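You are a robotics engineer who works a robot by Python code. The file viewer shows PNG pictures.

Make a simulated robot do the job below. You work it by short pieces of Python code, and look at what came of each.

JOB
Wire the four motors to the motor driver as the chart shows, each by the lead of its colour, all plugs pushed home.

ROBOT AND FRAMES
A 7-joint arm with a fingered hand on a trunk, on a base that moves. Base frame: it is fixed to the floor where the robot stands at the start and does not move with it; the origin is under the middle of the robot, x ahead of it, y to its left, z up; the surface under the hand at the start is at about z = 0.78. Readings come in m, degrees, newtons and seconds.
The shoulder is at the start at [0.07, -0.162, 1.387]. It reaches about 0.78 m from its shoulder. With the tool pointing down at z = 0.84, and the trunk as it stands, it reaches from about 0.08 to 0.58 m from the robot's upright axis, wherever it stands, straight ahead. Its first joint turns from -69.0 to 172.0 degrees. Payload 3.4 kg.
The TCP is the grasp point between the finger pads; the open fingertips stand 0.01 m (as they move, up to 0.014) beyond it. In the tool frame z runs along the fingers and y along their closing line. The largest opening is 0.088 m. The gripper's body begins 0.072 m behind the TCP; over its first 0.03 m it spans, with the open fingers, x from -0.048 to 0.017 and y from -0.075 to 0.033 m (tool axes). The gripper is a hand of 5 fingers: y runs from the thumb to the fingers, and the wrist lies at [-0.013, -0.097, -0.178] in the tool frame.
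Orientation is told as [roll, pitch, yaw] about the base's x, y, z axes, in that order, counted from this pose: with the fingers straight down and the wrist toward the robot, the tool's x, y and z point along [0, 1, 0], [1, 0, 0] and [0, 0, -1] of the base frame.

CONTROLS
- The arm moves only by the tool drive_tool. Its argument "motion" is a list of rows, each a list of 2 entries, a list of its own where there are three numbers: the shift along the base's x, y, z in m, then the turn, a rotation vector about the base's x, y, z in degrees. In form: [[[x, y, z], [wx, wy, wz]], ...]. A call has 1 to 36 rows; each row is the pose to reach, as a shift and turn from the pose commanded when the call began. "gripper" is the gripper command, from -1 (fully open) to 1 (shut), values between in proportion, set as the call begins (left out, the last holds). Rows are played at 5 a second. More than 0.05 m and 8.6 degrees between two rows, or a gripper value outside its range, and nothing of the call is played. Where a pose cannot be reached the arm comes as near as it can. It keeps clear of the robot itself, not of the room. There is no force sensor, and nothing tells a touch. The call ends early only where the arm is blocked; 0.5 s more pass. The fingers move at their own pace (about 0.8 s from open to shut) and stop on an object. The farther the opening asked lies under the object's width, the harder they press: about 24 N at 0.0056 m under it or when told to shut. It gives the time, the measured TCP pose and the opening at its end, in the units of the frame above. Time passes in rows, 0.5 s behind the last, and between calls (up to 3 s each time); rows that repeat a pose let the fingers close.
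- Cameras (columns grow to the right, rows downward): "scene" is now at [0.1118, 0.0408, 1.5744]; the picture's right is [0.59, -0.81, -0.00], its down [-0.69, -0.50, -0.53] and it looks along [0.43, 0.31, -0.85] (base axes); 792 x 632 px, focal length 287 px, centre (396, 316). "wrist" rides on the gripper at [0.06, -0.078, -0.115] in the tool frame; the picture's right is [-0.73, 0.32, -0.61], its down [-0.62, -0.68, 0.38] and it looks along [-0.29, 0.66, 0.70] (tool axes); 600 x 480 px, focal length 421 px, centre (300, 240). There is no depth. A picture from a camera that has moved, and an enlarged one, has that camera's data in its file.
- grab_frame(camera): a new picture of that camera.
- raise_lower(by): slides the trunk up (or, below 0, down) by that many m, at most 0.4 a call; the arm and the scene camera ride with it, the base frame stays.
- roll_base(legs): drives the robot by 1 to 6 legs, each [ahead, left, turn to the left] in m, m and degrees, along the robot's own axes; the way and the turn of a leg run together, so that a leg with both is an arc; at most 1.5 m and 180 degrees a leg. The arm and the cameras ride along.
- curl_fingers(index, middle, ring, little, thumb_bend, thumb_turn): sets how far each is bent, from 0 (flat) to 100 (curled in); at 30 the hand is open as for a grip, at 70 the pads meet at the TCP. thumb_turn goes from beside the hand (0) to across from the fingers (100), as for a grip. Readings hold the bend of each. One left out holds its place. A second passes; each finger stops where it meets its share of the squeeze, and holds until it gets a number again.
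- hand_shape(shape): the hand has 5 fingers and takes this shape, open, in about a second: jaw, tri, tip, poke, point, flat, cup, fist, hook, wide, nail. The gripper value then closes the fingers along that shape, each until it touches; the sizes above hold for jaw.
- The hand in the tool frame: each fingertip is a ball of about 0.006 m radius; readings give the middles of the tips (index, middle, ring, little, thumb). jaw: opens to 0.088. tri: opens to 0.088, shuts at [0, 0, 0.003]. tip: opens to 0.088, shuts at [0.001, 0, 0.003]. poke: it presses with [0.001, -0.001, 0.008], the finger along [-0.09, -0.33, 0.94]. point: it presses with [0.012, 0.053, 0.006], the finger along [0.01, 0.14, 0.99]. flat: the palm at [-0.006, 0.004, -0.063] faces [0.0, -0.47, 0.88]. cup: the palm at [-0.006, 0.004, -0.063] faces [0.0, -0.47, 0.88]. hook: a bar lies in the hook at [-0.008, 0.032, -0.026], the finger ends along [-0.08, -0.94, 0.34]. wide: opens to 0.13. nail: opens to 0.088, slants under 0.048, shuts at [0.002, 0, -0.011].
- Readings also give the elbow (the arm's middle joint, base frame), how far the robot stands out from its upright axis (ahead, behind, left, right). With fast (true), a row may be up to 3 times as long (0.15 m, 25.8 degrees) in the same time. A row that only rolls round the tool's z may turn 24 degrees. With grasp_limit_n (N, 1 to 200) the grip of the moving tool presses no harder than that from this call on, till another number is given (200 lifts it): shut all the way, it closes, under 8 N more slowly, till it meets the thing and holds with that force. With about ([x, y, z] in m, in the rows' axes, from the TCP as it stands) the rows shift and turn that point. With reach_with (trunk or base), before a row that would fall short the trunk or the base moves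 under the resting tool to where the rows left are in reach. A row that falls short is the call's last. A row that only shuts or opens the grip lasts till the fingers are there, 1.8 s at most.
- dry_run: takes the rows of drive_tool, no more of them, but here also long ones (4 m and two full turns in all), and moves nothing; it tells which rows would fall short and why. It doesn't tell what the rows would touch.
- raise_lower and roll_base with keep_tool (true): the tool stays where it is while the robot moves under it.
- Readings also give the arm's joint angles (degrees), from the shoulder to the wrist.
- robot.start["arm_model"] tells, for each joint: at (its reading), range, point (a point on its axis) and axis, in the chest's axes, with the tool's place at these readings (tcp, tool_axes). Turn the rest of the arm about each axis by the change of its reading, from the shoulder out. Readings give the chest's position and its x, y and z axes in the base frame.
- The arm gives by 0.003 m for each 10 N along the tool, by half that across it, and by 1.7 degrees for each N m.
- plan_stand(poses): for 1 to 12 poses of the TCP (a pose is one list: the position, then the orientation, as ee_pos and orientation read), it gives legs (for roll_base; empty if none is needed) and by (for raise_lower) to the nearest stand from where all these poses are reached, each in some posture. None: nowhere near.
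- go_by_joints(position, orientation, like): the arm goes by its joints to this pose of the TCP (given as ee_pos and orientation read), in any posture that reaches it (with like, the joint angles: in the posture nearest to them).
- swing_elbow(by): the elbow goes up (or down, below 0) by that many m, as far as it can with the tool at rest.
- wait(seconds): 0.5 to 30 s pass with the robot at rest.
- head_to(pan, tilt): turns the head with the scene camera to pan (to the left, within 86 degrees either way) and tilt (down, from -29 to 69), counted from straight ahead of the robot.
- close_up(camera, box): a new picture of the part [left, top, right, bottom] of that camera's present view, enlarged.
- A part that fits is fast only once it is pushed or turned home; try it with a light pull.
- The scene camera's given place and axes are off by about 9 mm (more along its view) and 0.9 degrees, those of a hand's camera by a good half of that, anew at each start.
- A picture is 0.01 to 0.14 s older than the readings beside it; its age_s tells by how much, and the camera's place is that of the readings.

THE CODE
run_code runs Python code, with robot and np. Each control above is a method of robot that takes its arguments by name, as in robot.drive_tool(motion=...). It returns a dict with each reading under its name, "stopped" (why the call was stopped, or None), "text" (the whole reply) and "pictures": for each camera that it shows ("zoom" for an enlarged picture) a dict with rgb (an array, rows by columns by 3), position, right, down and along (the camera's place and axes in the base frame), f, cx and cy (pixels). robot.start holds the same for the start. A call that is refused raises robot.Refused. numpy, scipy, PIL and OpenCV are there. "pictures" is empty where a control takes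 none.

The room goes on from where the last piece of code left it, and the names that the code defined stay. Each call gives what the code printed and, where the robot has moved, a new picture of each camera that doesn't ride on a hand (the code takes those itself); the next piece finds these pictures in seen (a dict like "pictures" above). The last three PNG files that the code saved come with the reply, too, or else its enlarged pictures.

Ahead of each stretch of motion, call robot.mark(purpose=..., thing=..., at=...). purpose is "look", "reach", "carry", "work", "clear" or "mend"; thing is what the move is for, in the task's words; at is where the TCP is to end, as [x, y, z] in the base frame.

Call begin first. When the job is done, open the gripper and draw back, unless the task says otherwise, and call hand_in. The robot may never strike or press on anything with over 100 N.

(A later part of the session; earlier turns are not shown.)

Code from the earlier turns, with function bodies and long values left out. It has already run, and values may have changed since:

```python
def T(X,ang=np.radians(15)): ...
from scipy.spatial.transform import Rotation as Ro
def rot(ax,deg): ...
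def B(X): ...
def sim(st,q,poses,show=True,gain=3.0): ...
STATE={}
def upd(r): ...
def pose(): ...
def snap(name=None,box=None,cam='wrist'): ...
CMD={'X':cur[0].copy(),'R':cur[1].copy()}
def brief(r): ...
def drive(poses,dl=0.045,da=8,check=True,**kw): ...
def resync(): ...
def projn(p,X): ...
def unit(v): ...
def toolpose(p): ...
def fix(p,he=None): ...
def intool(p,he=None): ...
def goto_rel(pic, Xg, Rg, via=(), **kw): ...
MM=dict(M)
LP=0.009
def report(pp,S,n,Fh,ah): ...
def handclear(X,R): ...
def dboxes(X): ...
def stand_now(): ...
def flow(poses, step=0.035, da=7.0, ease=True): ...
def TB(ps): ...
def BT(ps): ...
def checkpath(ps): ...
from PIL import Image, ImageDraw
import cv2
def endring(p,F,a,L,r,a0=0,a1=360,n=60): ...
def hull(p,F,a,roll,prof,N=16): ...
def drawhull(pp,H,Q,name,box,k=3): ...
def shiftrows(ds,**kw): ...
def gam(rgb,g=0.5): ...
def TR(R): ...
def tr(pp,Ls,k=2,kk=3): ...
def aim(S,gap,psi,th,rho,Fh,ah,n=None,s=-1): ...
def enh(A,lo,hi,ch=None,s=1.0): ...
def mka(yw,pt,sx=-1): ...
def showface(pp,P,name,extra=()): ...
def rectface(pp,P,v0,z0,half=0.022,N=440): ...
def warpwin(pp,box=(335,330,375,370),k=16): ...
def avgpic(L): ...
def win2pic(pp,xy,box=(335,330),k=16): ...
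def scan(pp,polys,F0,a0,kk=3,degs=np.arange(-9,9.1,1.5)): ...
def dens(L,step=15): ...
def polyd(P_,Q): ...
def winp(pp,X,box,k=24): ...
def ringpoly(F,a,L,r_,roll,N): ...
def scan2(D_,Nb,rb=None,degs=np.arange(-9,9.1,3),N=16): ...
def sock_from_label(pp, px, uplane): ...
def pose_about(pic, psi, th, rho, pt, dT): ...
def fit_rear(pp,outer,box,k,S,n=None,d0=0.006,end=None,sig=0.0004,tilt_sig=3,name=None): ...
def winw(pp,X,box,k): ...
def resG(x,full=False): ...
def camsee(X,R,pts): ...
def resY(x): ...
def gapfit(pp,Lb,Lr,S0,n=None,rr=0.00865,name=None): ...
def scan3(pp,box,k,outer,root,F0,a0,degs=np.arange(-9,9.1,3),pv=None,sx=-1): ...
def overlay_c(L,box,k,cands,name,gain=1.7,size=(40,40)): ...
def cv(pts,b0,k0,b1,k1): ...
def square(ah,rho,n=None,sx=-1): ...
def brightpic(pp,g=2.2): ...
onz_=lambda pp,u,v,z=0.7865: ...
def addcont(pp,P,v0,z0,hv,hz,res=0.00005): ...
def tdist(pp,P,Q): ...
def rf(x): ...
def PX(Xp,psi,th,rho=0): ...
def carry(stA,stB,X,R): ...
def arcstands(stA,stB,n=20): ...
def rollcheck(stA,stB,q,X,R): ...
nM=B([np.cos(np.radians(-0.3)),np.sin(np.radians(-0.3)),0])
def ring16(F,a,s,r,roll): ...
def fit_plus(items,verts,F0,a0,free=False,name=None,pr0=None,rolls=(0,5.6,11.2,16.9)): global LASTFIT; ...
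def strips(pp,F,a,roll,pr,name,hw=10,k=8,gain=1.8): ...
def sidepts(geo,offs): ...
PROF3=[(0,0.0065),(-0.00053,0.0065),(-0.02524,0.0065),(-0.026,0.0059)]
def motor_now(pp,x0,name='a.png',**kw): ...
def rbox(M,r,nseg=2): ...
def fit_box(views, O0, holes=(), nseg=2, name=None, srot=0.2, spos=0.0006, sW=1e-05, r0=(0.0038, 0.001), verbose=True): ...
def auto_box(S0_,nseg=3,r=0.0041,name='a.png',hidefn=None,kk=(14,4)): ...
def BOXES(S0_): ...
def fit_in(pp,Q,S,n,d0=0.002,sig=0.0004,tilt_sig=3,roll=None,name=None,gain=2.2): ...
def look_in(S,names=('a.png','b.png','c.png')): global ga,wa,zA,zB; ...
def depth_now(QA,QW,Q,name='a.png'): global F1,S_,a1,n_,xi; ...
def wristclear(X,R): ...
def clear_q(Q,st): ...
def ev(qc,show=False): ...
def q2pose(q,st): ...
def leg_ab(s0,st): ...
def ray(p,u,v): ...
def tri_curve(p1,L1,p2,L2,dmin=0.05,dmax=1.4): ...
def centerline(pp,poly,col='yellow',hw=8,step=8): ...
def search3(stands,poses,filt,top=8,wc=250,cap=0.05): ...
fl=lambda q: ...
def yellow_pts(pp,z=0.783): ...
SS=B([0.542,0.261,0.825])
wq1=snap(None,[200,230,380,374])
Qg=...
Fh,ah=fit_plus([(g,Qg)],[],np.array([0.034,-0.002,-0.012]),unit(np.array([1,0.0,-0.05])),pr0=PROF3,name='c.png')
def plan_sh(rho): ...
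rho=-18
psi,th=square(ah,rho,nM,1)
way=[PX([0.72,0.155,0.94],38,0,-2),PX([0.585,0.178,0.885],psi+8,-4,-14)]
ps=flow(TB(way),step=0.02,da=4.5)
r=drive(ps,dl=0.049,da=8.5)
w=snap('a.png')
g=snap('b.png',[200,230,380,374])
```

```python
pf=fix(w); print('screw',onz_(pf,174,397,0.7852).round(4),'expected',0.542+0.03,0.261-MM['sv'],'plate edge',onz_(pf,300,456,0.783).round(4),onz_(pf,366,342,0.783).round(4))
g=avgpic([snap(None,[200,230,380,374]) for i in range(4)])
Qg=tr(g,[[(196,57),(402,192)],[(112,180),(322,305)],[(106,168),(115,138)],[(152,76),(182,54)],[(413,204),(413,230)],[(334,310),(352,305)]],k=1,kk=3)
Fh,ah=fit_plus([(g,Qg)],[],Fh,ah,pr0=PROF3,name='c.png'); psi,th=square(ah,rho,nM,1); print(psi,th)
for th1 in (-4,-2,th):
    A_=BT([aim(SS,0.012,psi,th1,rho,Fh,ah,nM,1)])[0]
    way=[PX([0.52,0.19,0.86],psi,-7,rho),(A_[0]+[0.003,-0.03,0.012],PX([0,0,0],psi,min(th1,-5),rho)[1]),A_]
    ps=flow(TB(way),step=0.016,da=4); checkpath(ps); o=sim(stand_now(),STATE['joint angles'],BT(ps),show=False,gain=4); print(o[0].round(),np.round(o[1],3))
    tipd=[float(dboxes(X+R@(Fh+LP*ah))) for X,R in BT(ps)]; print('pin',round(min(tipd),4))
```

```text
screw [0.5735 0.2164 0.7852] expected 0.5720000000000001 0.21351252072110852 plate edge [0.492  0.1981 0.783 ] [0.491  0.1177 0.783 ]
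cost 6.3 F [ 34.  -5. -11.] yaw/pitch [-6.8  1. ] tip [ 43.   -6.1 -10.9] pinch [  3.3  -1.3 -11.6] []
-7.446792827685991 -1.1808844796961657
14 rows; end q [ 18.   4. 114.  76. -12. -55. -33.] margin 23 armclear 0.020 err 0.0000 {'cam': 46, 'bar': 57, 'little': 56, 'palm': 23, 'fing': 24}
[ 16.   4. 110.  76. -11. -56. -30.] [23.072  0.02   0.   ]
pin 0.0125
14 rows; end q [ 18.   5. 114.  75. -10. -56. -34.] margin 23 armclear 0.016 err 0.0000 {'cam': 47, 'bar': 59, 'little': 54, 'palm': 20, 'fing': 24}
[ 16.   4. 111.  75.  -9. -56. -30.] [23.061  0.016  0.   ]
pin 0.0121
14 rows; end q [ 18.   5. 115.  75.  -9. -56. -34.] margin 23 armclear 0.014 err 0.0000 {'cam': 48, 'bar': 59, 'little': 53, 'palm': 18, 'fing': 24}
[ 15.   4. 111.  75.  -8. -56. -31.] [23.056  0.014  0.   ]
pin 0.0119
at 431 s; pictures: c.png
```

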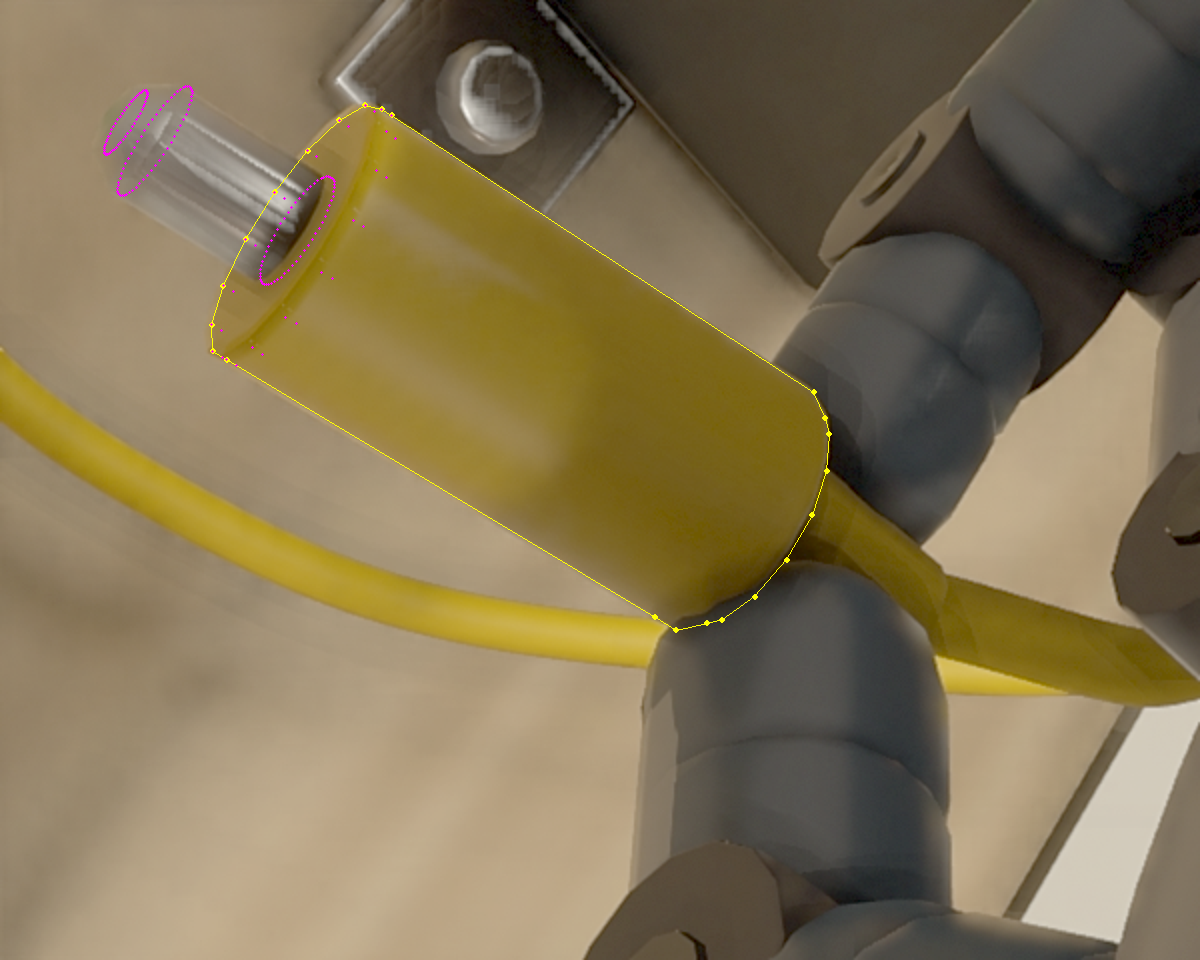

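```python
SS=B([0.5435,0.2635,0.8255]); th1=-1.8
A_=BT([aim(SS,0.012,psi,th1,rho,Fh,ah,nM,1)])[0]
way=[PX([0.522,0.19,0.862],psi,-7,rho),(A_[0]+[0.003,-0.03,0.014],PX([0,0,0],psi,-5,rho)[1]),A_]
Xt,Rt=toolpose(w); dX=CMD['X']-Xt; dR=CMD['R']@Rt.T; print(T(dX))
ps=flow([(X+0.5*dX,R) for X,R in TB(way)],step=0.016,da=4); checkpath(ps); r=drive(ps,dl=0.049,da=8.5)
snap(); wa=avgpic([snap() for i in range(3)]); gam(wa['rgb'],0.7).resize((1200,960),Image.BICUBIC).save('a.png'); gf=avgpic([snap(None,[205,230,305,310]) for i in range(6)]); gam(np.clip(gf['rgb'].astype(float)*1.8,0,255).astype(np.uint8),0.6).resize((1200,960),Image.BICUBIC).save('b.png'); print(wa['tips'][[0,4]])
```

```text
[-0.0001 -0.0007  0.0002]
14 rows; end q [ 18.   4. 114.  76. -10. -56. -34.] margin 23 armclear 0.015 err 0.0000 {'cam': 48, 'bar': 59, 'little': 54, 'palm': 19, 'fing': 25}
t 434.4 stopped None tcp(T) [0.4893 0.2678 0.8131] ori [-1.8, 17.9, -82.3] w 0.0036 q [17.8, 2.7, 113.8, 77.6, -8.7, -56.2, -33.7]
   elbow(T) [0.6206 0.5068 1.1161] base [0.3214, 0.8598, -1.3] chest z 1.4105 bend [75.0, 99.0, 100.0, 100.0, 50.0, 100.0]
[[ 0.0026  0.0058 -0.0105]
 [ 0.0024 -0.0085 -0.012 ]]
at 434 s; pictures: scene, a.png, b.png
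```

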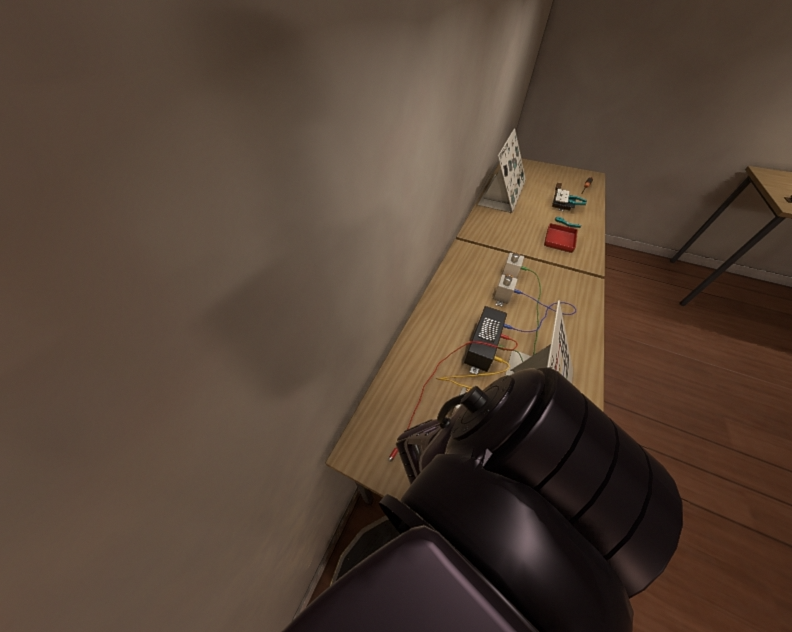

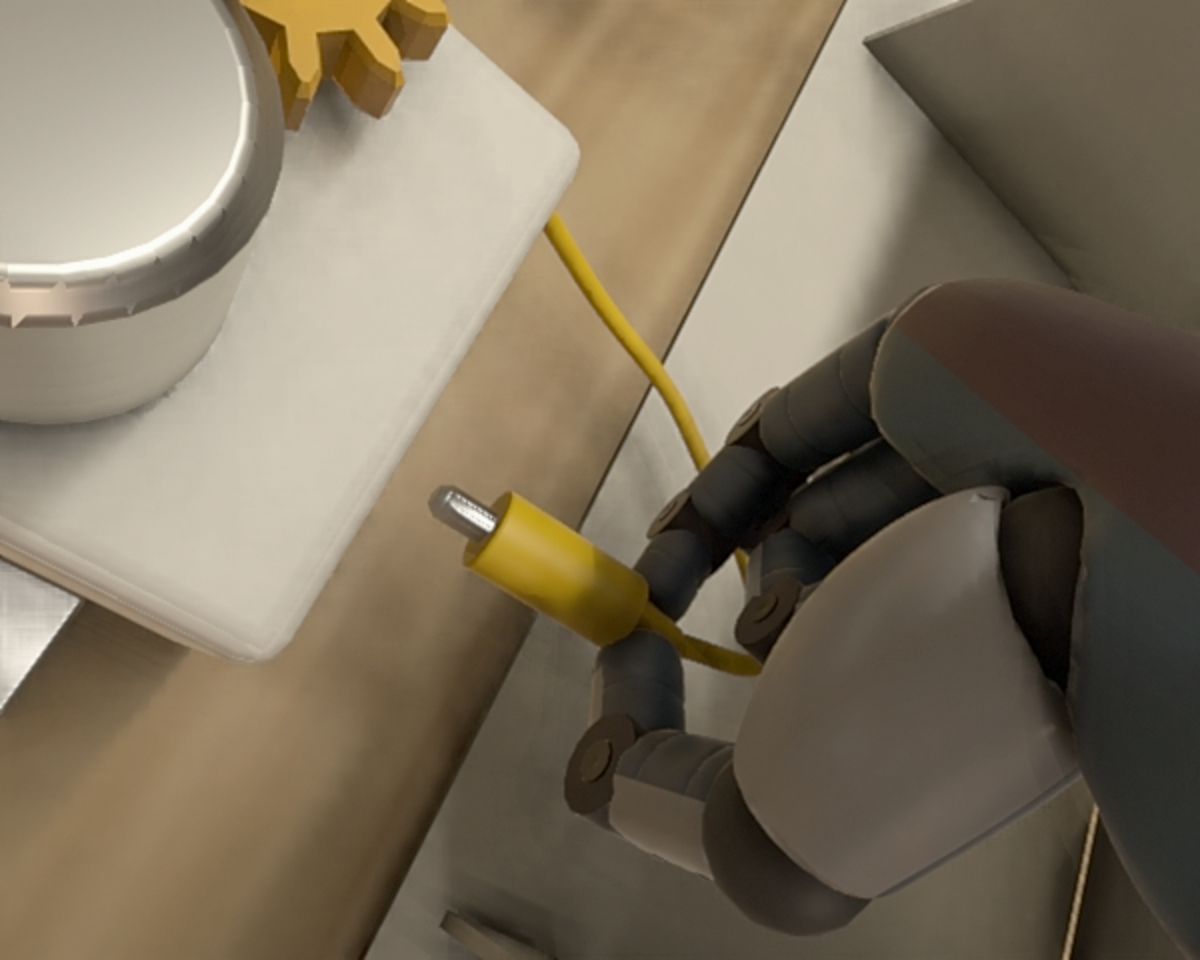

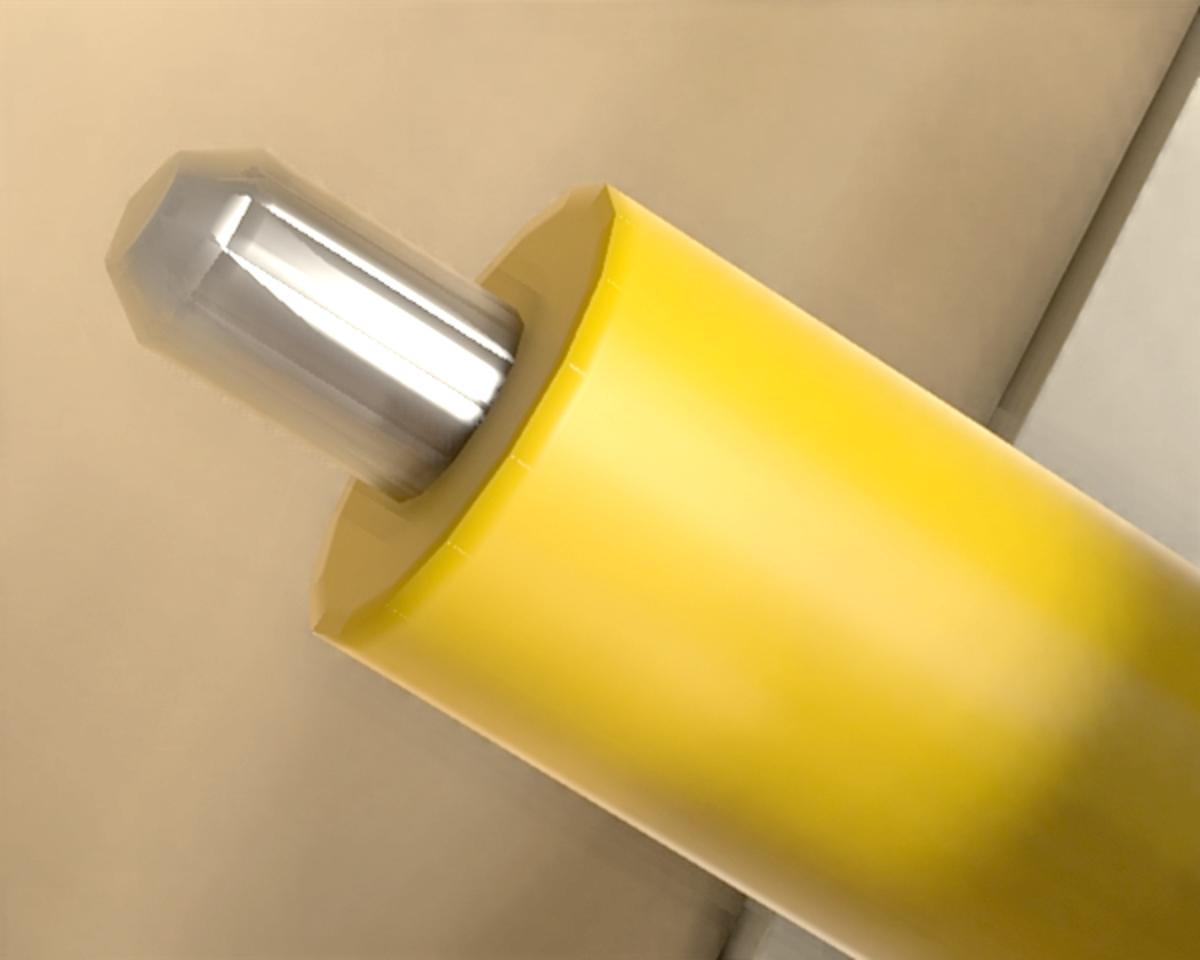

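```python
zA=avgpic([snap(None,[0,220,200,380]) for i in range(5)]); zB=avgpic([snap(None,[170,0,370,160]) for i in range(5)])
gam(zA['rgb'],0.8).resize((1200,960),Image.BICUBIC).save('a.png'); gam(zB['rgb'],0.8).resize((1200,960),Image.BICUBIC).save('b.png')
gm=avgpic([snap(None,[228,245,328,325]) for i in range(8)]); x,pr=LASTFIT
geo=strips(gm,Fh,ah,x[5],PROF3,'c.png',hw=15,k=10)
```

```text
at 434 s; pictures: a.png, b.png, c.png
```

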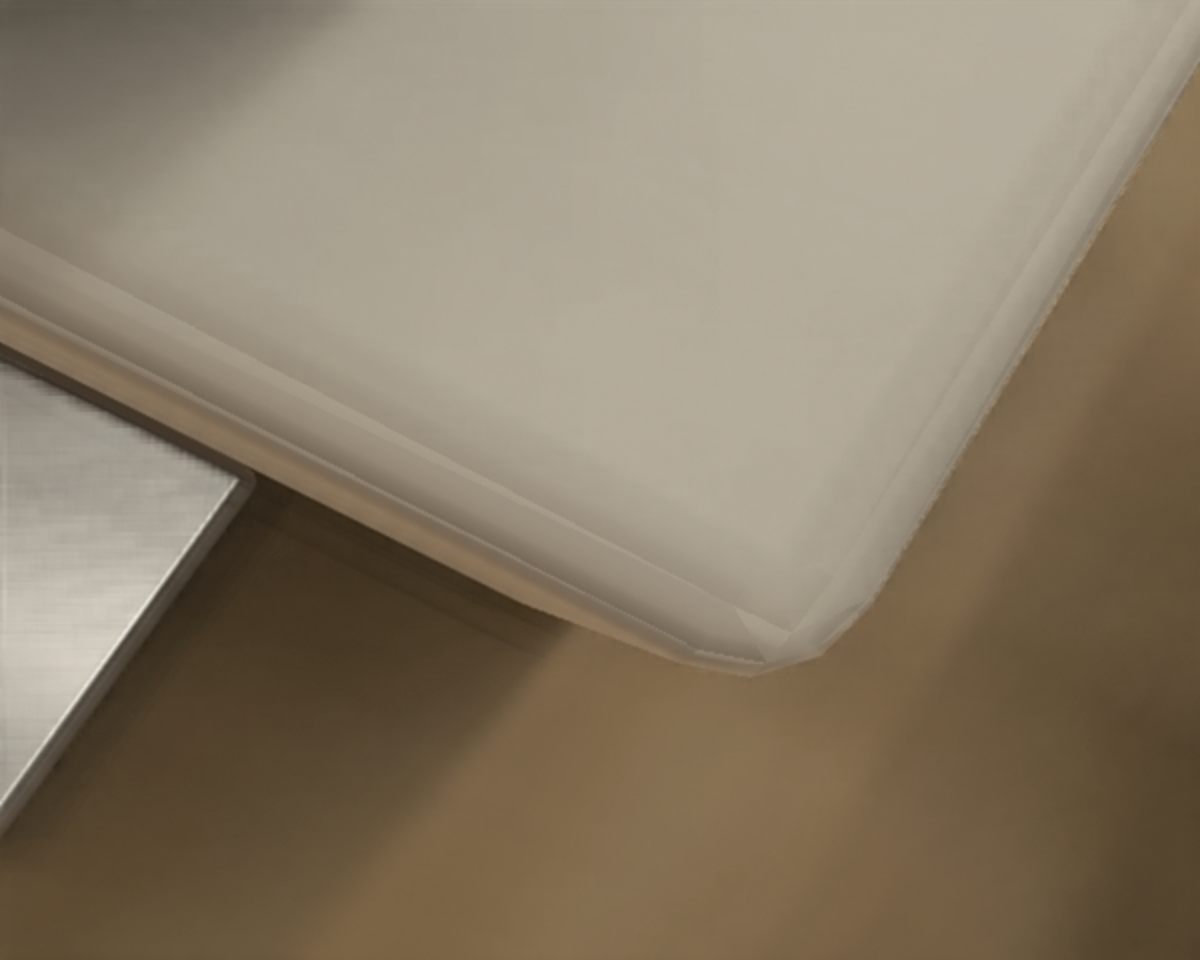

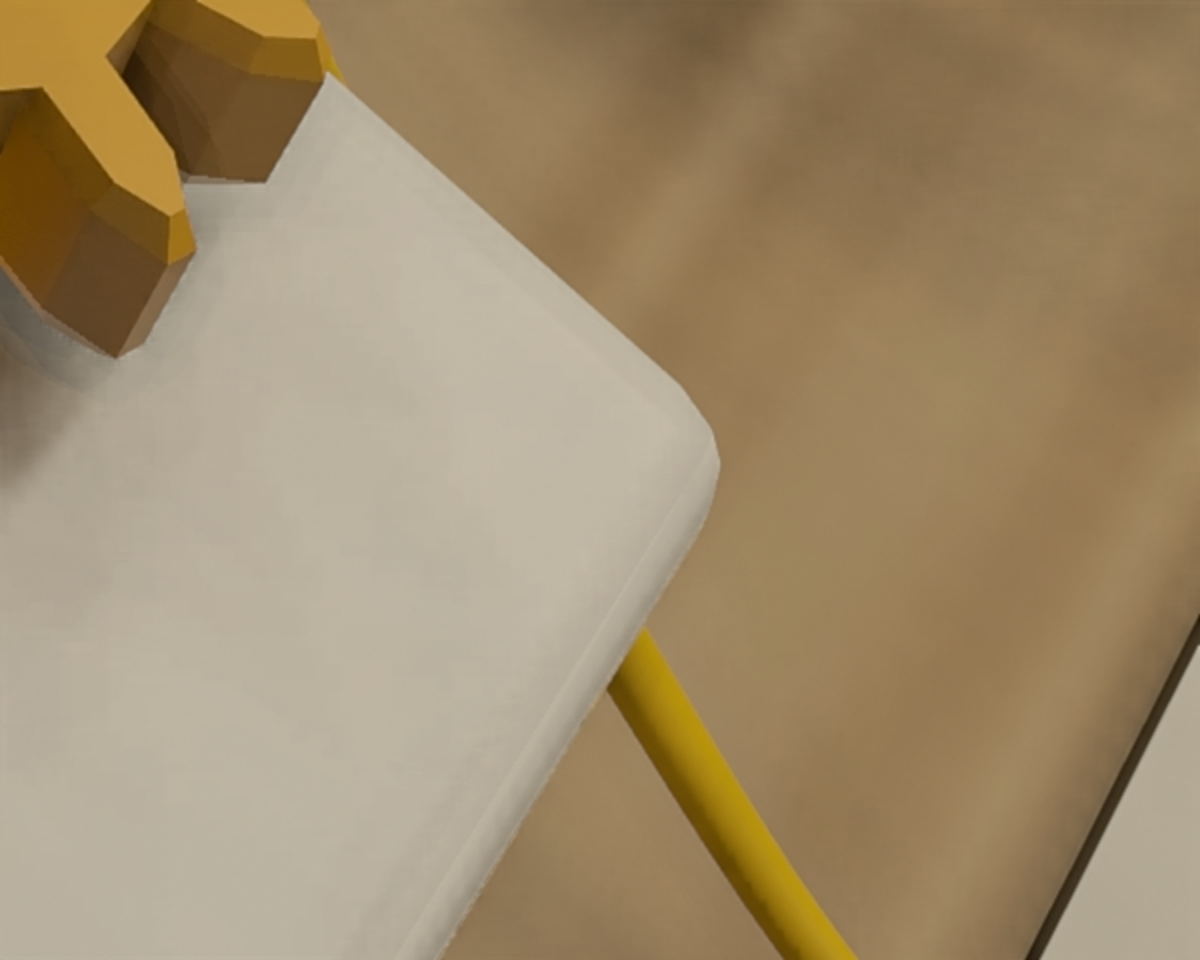

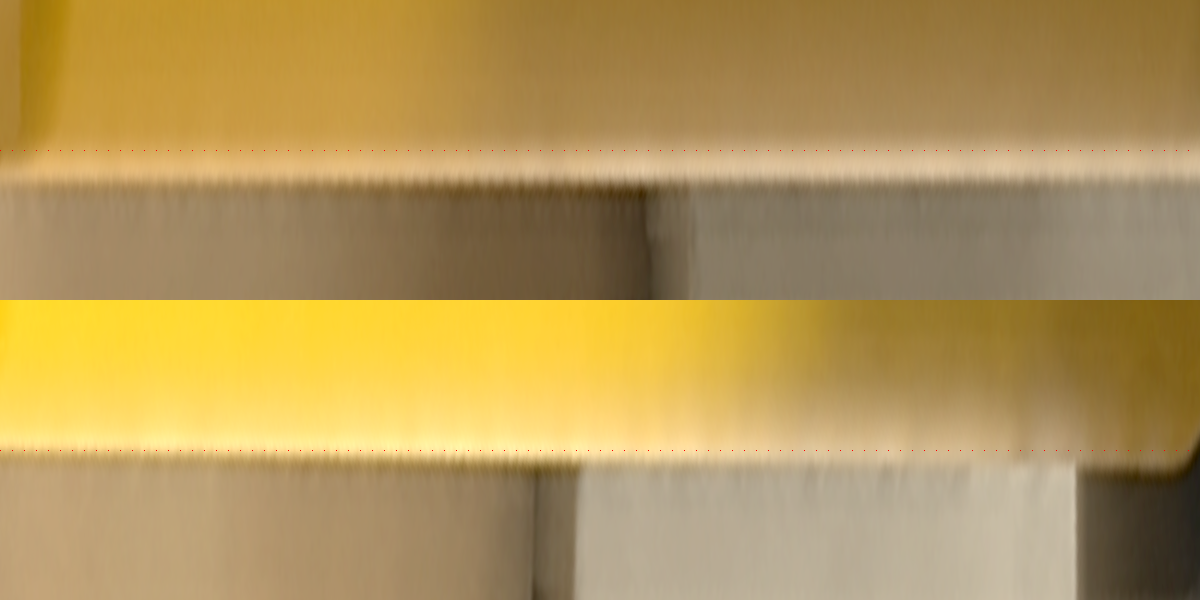

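```python
import inspect
from PIL import Image
Image.fromarray(gam(wa['rgb']) if False else wa['rgb']).resize((1200,960)).save('a.png')
```

```text
at 434 s; pictures: a.png
```

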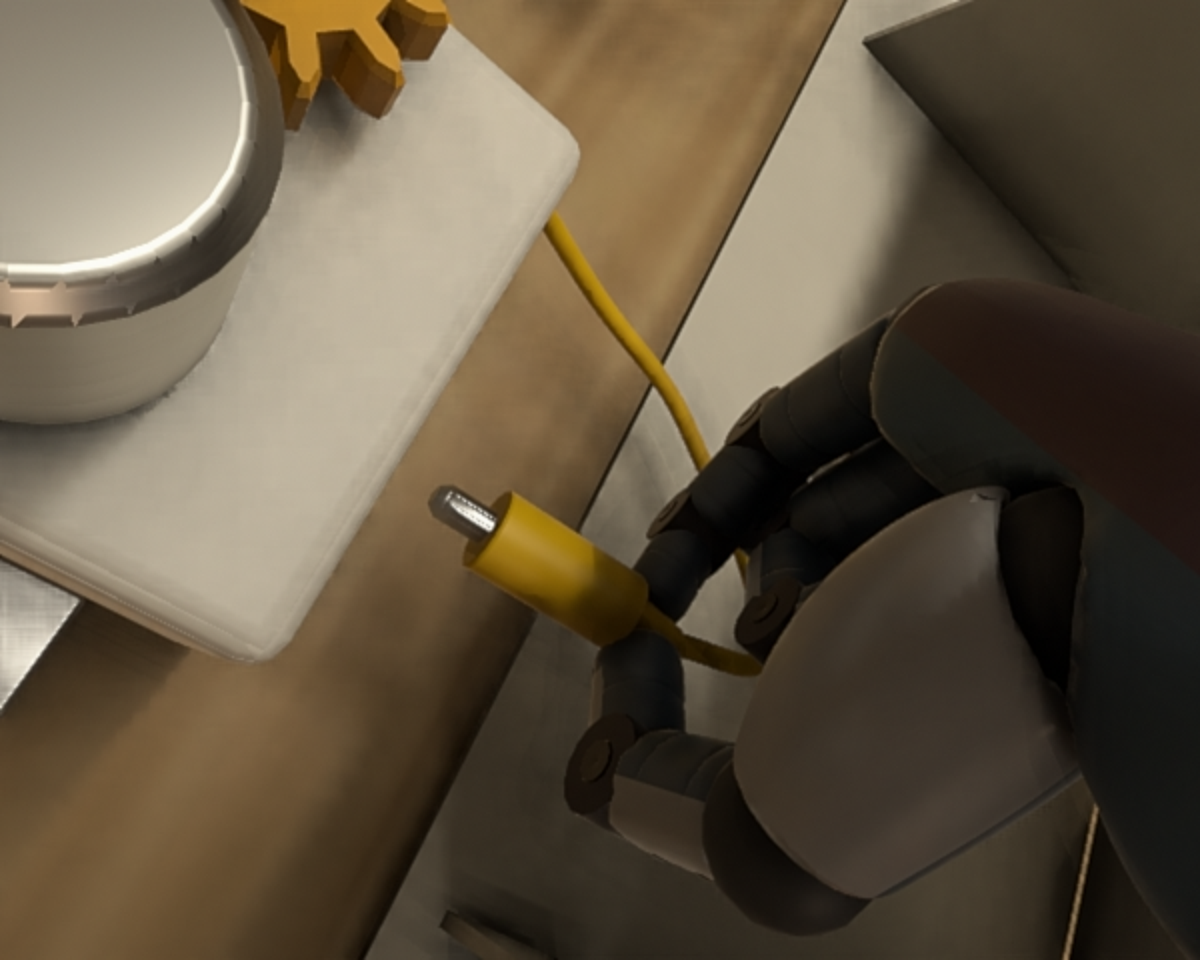

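```python
Qs=sidepts(geo,[[(30,2.9),(600,3.0),(1150,3.1)],[(30,0.4),(550,1.0),(1150,1.8)]])
Vo=np.array([(626,292),(587,375),(530,466),(467,556),(406,617)])/2
Vi=np.array([(607,279),(569,365),(511,456),(448,543),(386,606),(608,184),(575,188),(311,596),(313,631)])/2
def showg(pp,name,gain=2.0,k=2,g=0.7):
    im=np.array(gam(np.clip(pp['rgb'].astype(float)*gain,0,255).astype(np.uint8),g)); Image.fromarray(im).resize((im.shape[1]*k,im.shape[0]*k),Image.BICUBIC).save(name)
gr=avgpic([snap(None,[255,260,355,340]) for i in range(10)])
showg(gr,'a.png',2.2); showg(gm,'b.png',1.5)
F2,a2=fit_plus([(gm,Qs)],[(gf,Vo,Vi)],Fh,ah,pr0=PROF3,name='c.png')
```

```text
cost 0.7 F [ 34.5  -5.3 -11.3] yaw/pitch [-5.7  2.7] tip [ 43.4  -6.2 -10.9] pinch [  3.7  -2.2 -12.8] []
at 434 s; pictures: a.png, b.png, c.png
```

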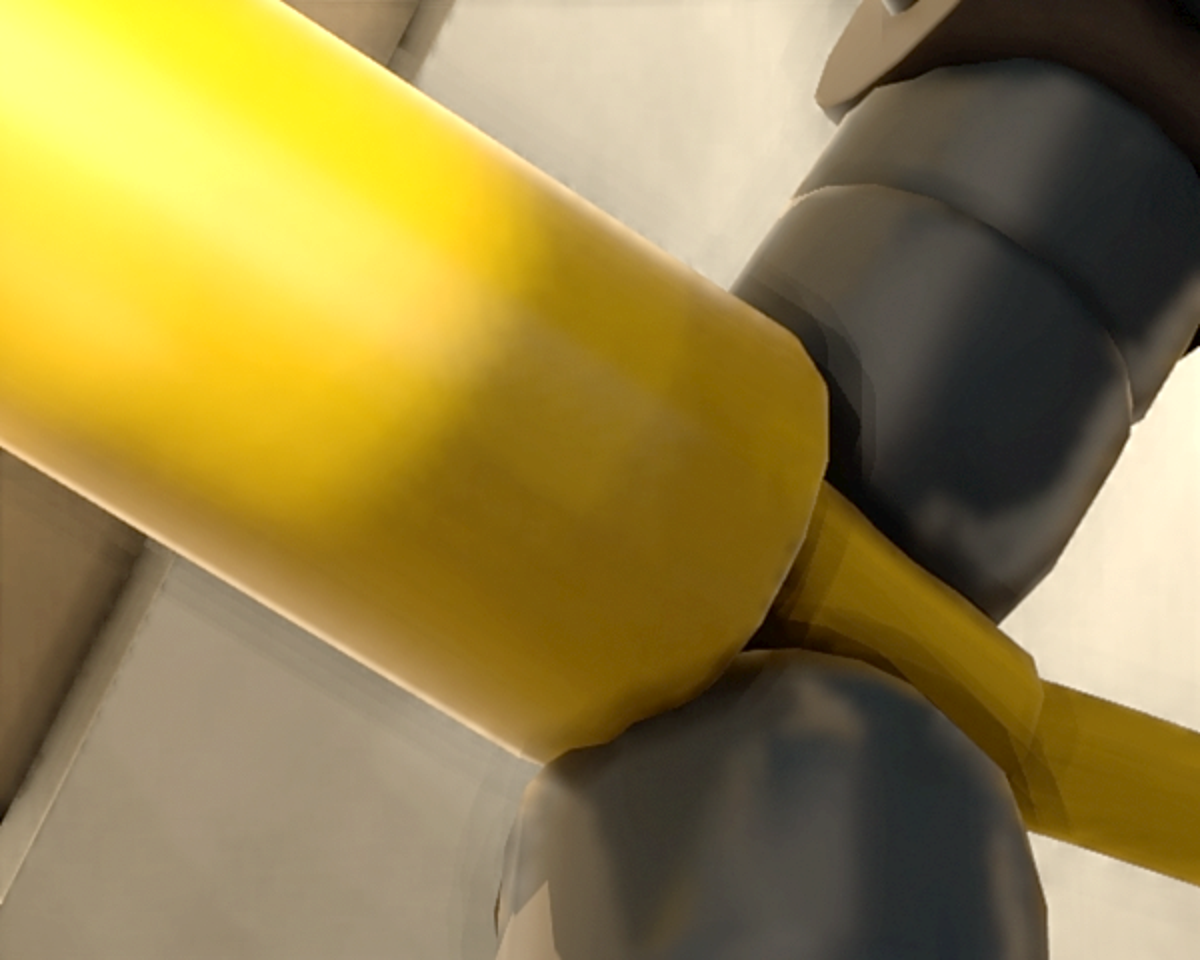

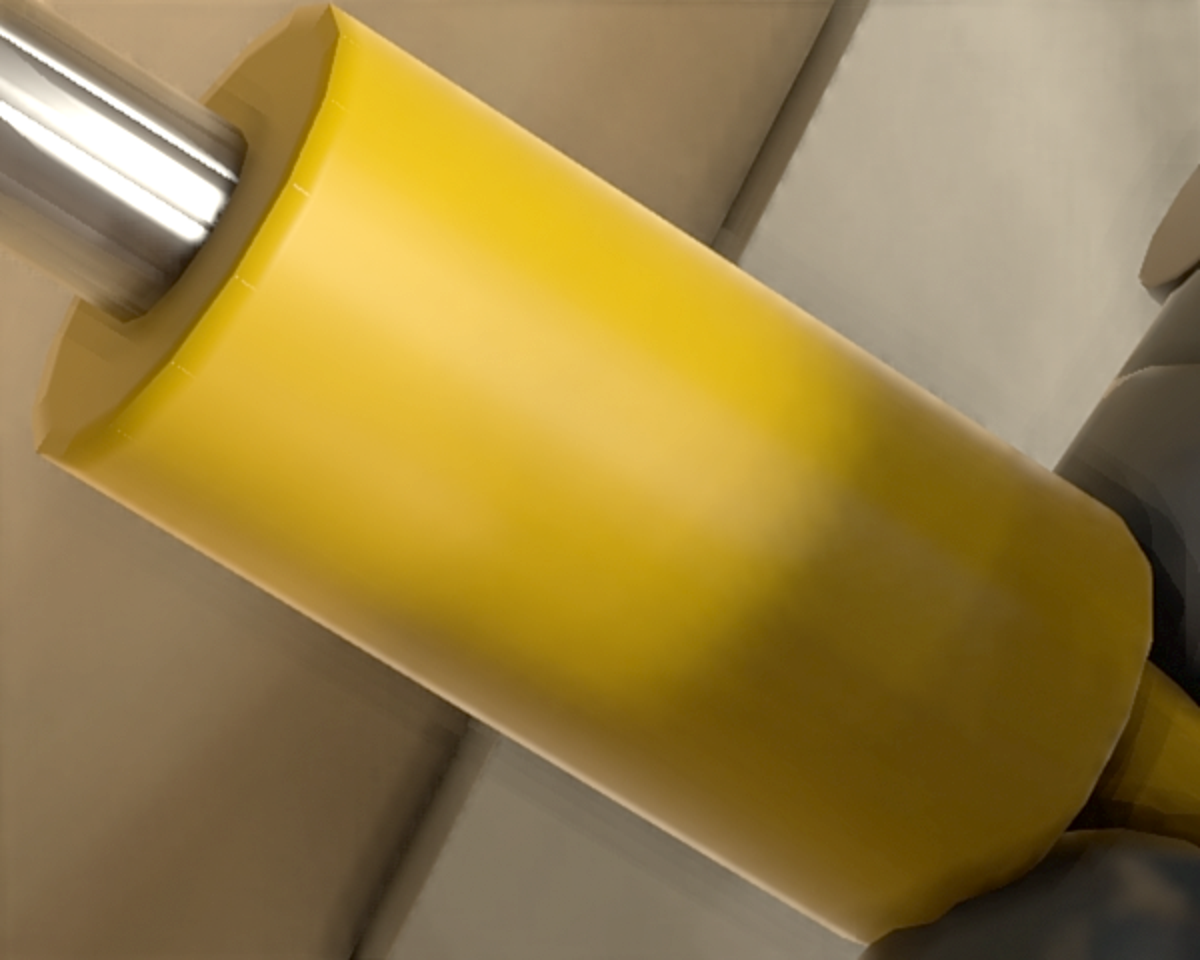

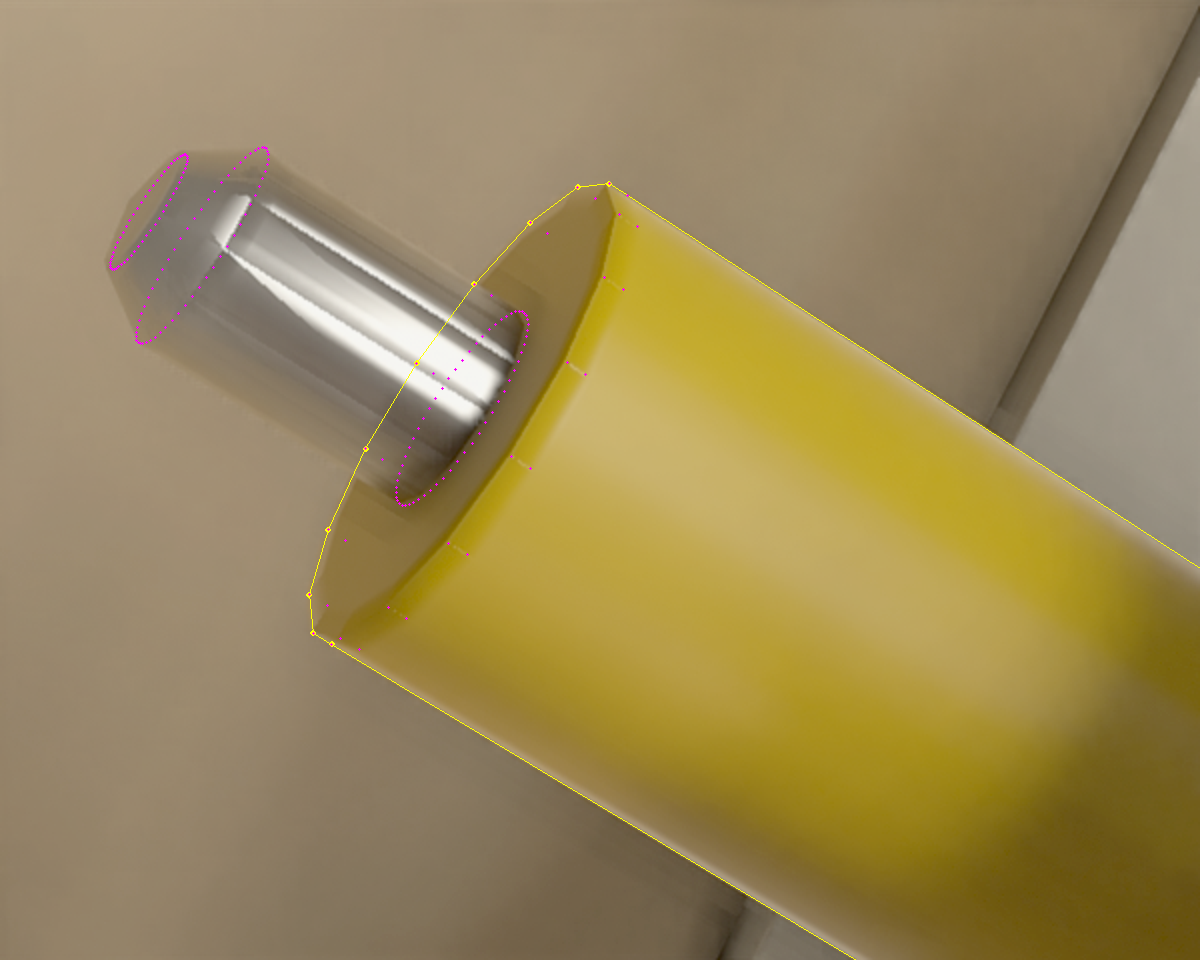

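```python
Qr=tr(gr,[[(735,296),(790,332)],[(800,342),(822,378)],[(827,390),(827,455)],[(820,490),(802,540)],[(797,552),(770,605)],[(764,616),(745,645)]],k=2,kk=3)
Fh,ah=fit_plus([(gm,Qs),(gr,Qr)],[(gf,Vo,Vi)],F2,a2,pr0=PROF3,name='c.png')
QA=tr(zA,[[(260,476),(520,602)],[(535,608),(680,660)],[(690,663),(748,676)],[(755,675),(818,656)],[(826,651),(872,603)],[(885,585),(1195,68)]])
QB=tr(zB,[[(335,80),(675,380)],[(683,388),(710,428)],[(714,438),(720,462)],[(719,472),(708,512)],[(700,528),(650,618)],[(600,700),(448,950)]])
print(SS,T(SS))
S0=SS if abs(T(SS)[1]-0.2635)<0.01 else B(SS)
S_,n_=fit_box([[(zA,QA),(zB,QB)]],S0-[0,0,0.045],nseg=3,r0=(0.0041,0.00005),name='a.png')
S2,n2=fit_box([[(zB,QB),(zA,QA)]],S0-[0,0,0.045],nseg=3,r0=(0.0041,0.00005),name='b.png')
report(wa,S_,n_,Fh,ah)
```

```text
cost 7.5 F [ 34.6  -5.3 -11.3] yaw/pitch [-6.1  2.3] tip [ 43.5  -6.2 -10.9] pinch [  3.8  -2.  -12.5] []
[0.4568 0.3952 0.8255] [0.5435 0.2635 0.8255]
cost 3.8 socket [0.5443 0.2624 0.8264] yaw 14.63 r 4.08 dims [0. 0. 0.] cam turn [-0.06  0.05  0.03] []
cost 3.8 socket [0.5443 0.2624 0.8264] yaw 14.63 r 4.08 dims [0. 0. 0.] cam turn [-0.06  0.05  0.03] []
pin tip vs socket mm: along -11.9 left 2.6 up -2.0 | axis yaw 0.1 pitch -2.0
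at 434 s; pictures: c.png, a.png, b.png
```

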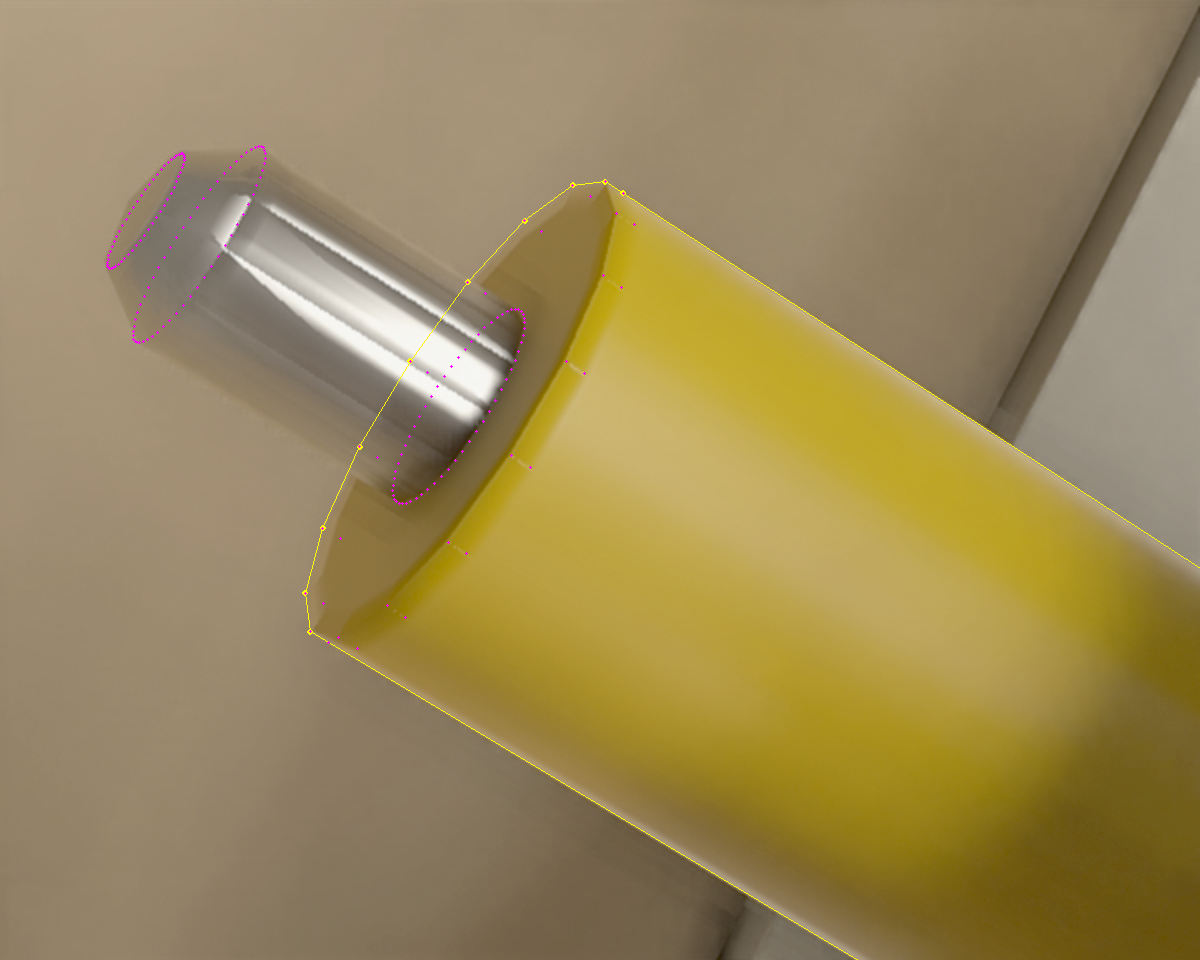

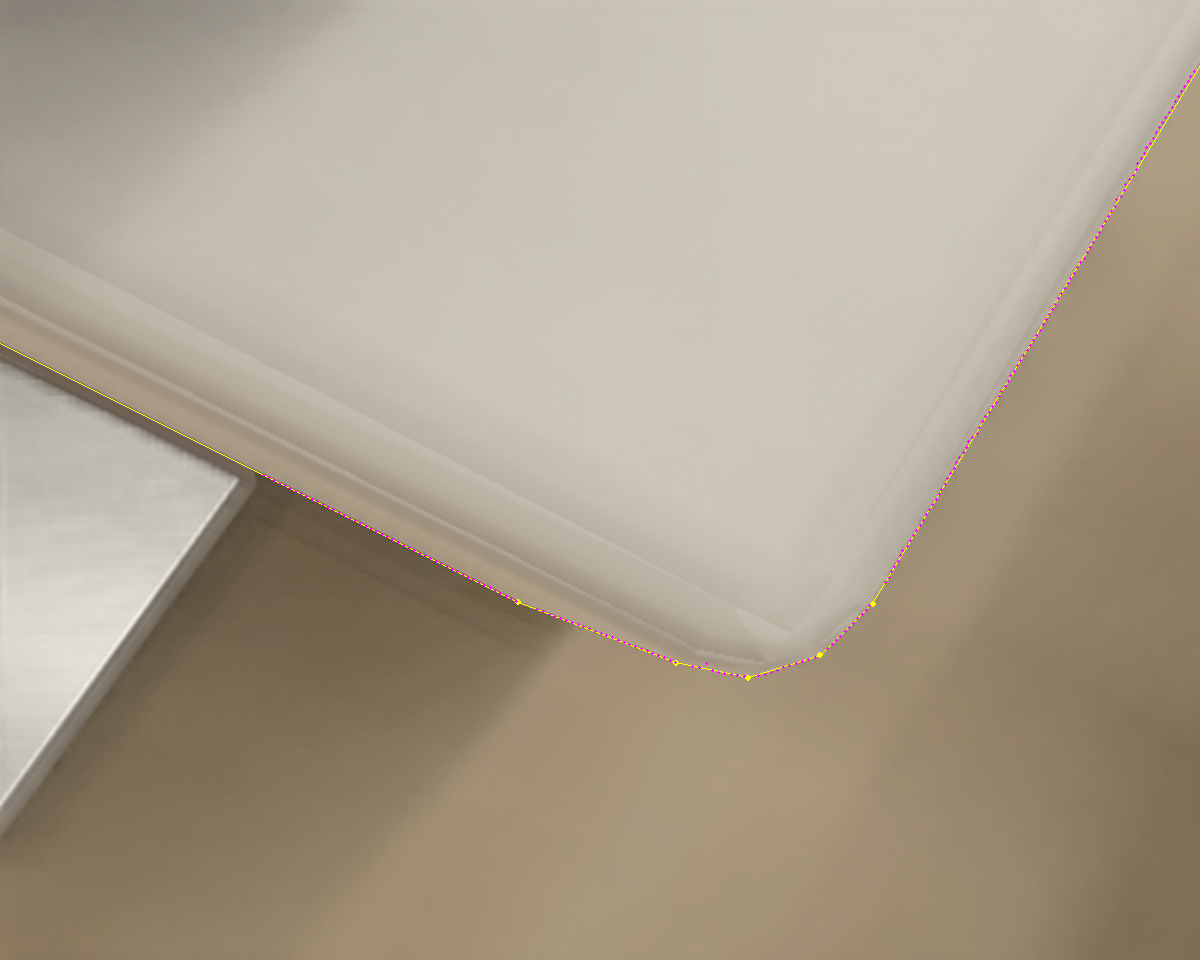

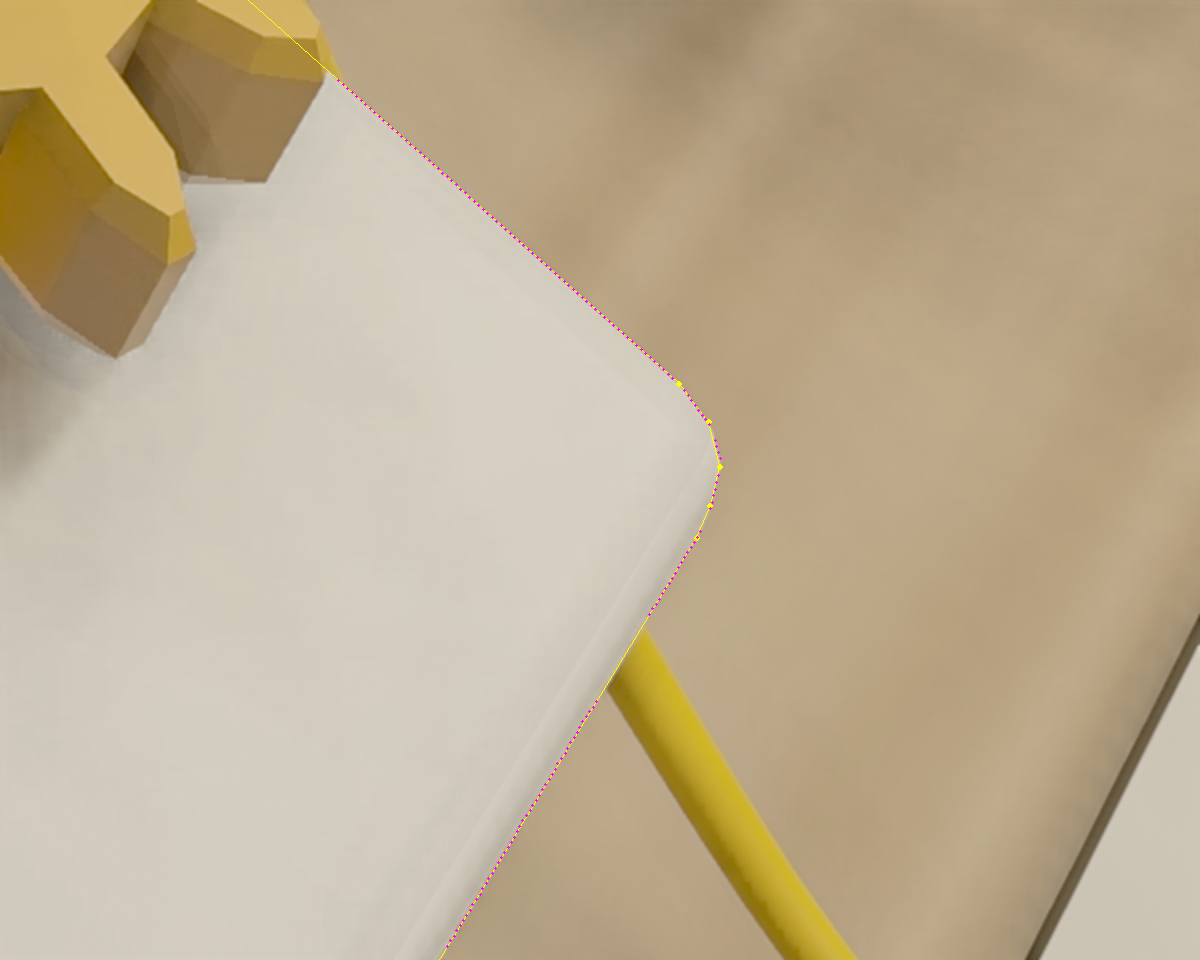

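```python
def corr(pp,S,n,Fh,ah,gap,frac=1.0):
    Xt,Rt=toolpose(pp); aw=Rt@ah; ax=np.cross(aw,n); dR=Ro.from_rotvec(frac*ax/np.linalg.norm(ax)*np.arcsin(np.linalg.norm(ax))).as_matrix()
    R=dR@Rt; X=S-gap*n-R@(Fh+LP*ah); return X-Xt,dR
dX,dR=corr(wa,S_,n_,Fh,ah,0.0035)
print((T(dX)*1e3).round(1),np.degrees(T(Ro.from_matrix(dR).as_rotvec())).round(2))
print(square(ah,-18,nM,1))
print(CMD['X'],pose()[0],np.degrees(Ro.from_matrix(CMD['R']@pose()[1].T).as_rotvec()))
```

```text
[ 8.8 -2.6  0.4] [-0.01 -2.01 -0.12]
[-6.7468  0.2913]
[0.4027 0.3833 0.8147] [0.4033 0.3853 0.8131] [ 0.0991  0.0133 -0.1468]
at 434 s; pictures: none, as the robot has not moved
```

```python
Xt,Rt=toolpose(wa)
robot.mark(purpose='work',thing='yellow plug into the SHOULDER socket',at=[float(v) for v in (Xt+dX+0.0125*n_)])
W0=(wa,zA,QA,zB,QB)
r=goto_rel(wa,Xt+dX,dR@Rt,via=[(Xt+dX*np.array([0.6,0.6,0.6]),Ro.from_rotvec(0.6*Ro.from_matrix(dR).as_rotvec()).as_matrix()@Rt)])
snap(); wa=avgpic([snap() for i in range(3)])
bx=BOXES(S_); print(bx)
zA,zB=[avgpic([snap(None,b_) for i in range(4)]) for b_ in bx]
gf=avgpic([snap(None,[205,230,305,310]) for i in range(8)])
def overlay_box(pp,S,name,yaw=14.63):
    M=dict(MM); Rm=rot([0,0,1],yaw); V=rbox(M,0.0041,3)@Rm.T+(S-[0,0,M['hs']]); p=fix(pp); V=V[(V-p['position'])@p['along']>0.005]; uv=projn(p,V); H=uv[cv2.convexHull(uv.astype(np.float32),returnPoints=False)[:,0]]
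    drawhull(pp,H,np.zeros((0,2)),name,[0,0,600,480],k=2); print((H*2).round(0).tolist())
overlay_box(zA,S_,'a.png'); overlay_box(zB,S_,'b.png')
x,pr=LASTFIT; p=intool(gf); drawhull(gf,hull(p,Fh,ah,x[5],pr),np.vstack([projn(p,ring16(Fh,ah,s_,r_,x[5])) for s_,r_ in pr[:2]]+[projn(p,endring(p,Fh,ah,L_,r_)[0]) for L_,r_ in ((0,0.00275),(-0.0075,0.00275),(-0.009,0.0016))]),'c.png',[0,0,600,480],k=2)
report(wa,S_,n_,Fh,ah)
```

```text
t 435.1 stopped None tcp(T) [0.4964 0.2638 0.8147] ori [0.4, 18.3, -81.7] w 0.0036 q [18.1, 3.2, 113.7, 77.1, -7.6, -57.3, -33.7]
   elbow(T) [0.6242 0.505  1.1131] base [0.3214, 0.8598, -1.3] chest z 1.4105 bend [75.0, 99.0, 100.0, 100.0, 50.0, 100.0]
[[0, 300, 225, 480], [158, 11, 383, 191]]
[[1587.0, -1018.0], [1579.0, -983.0], [1567.0, -958.0], [853.0, 281.0], [809.0, 327.0], [748.0, 349.0], [686.0, 338.0], [-1041.0, -491.0], [-1112.0, -549.0], [-1129.0, -576.0], [-1144.0, -643.0], [-1108.0, -705.0], [332.0, -1987.0], [374.0, -2004.0], [428.0, -1996.0], [480.0, -1967.0], [1550.0, -1088.0], [1576.0, -1056.0]]
[[744.0, 524.0], [736.0, 558.0], [725.0, 584.0], [11.0, 1822.0], [-34.0, 1869.0], [-95.0, 1890.0], [-156.0, 1879.0], [-1884.0, 1051.0], [-1954.0, 992.0], [-1972.0, 965.0], [-1987.0, 898.0], [-1950.0, 837.0], [-511.0, -446.0], [-469.0, -462.0], [-414.0, -454.0], [-363.0, -425.0], [708.0, 453.0], [734.0, 485.0]]
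pin tip vs socket mm: along -4.8 left -1.1 up 0.1 | axis yaw 0.1 pitch 0.1
at 435 s; pictures: scene, a.png, b.png, c.png
```

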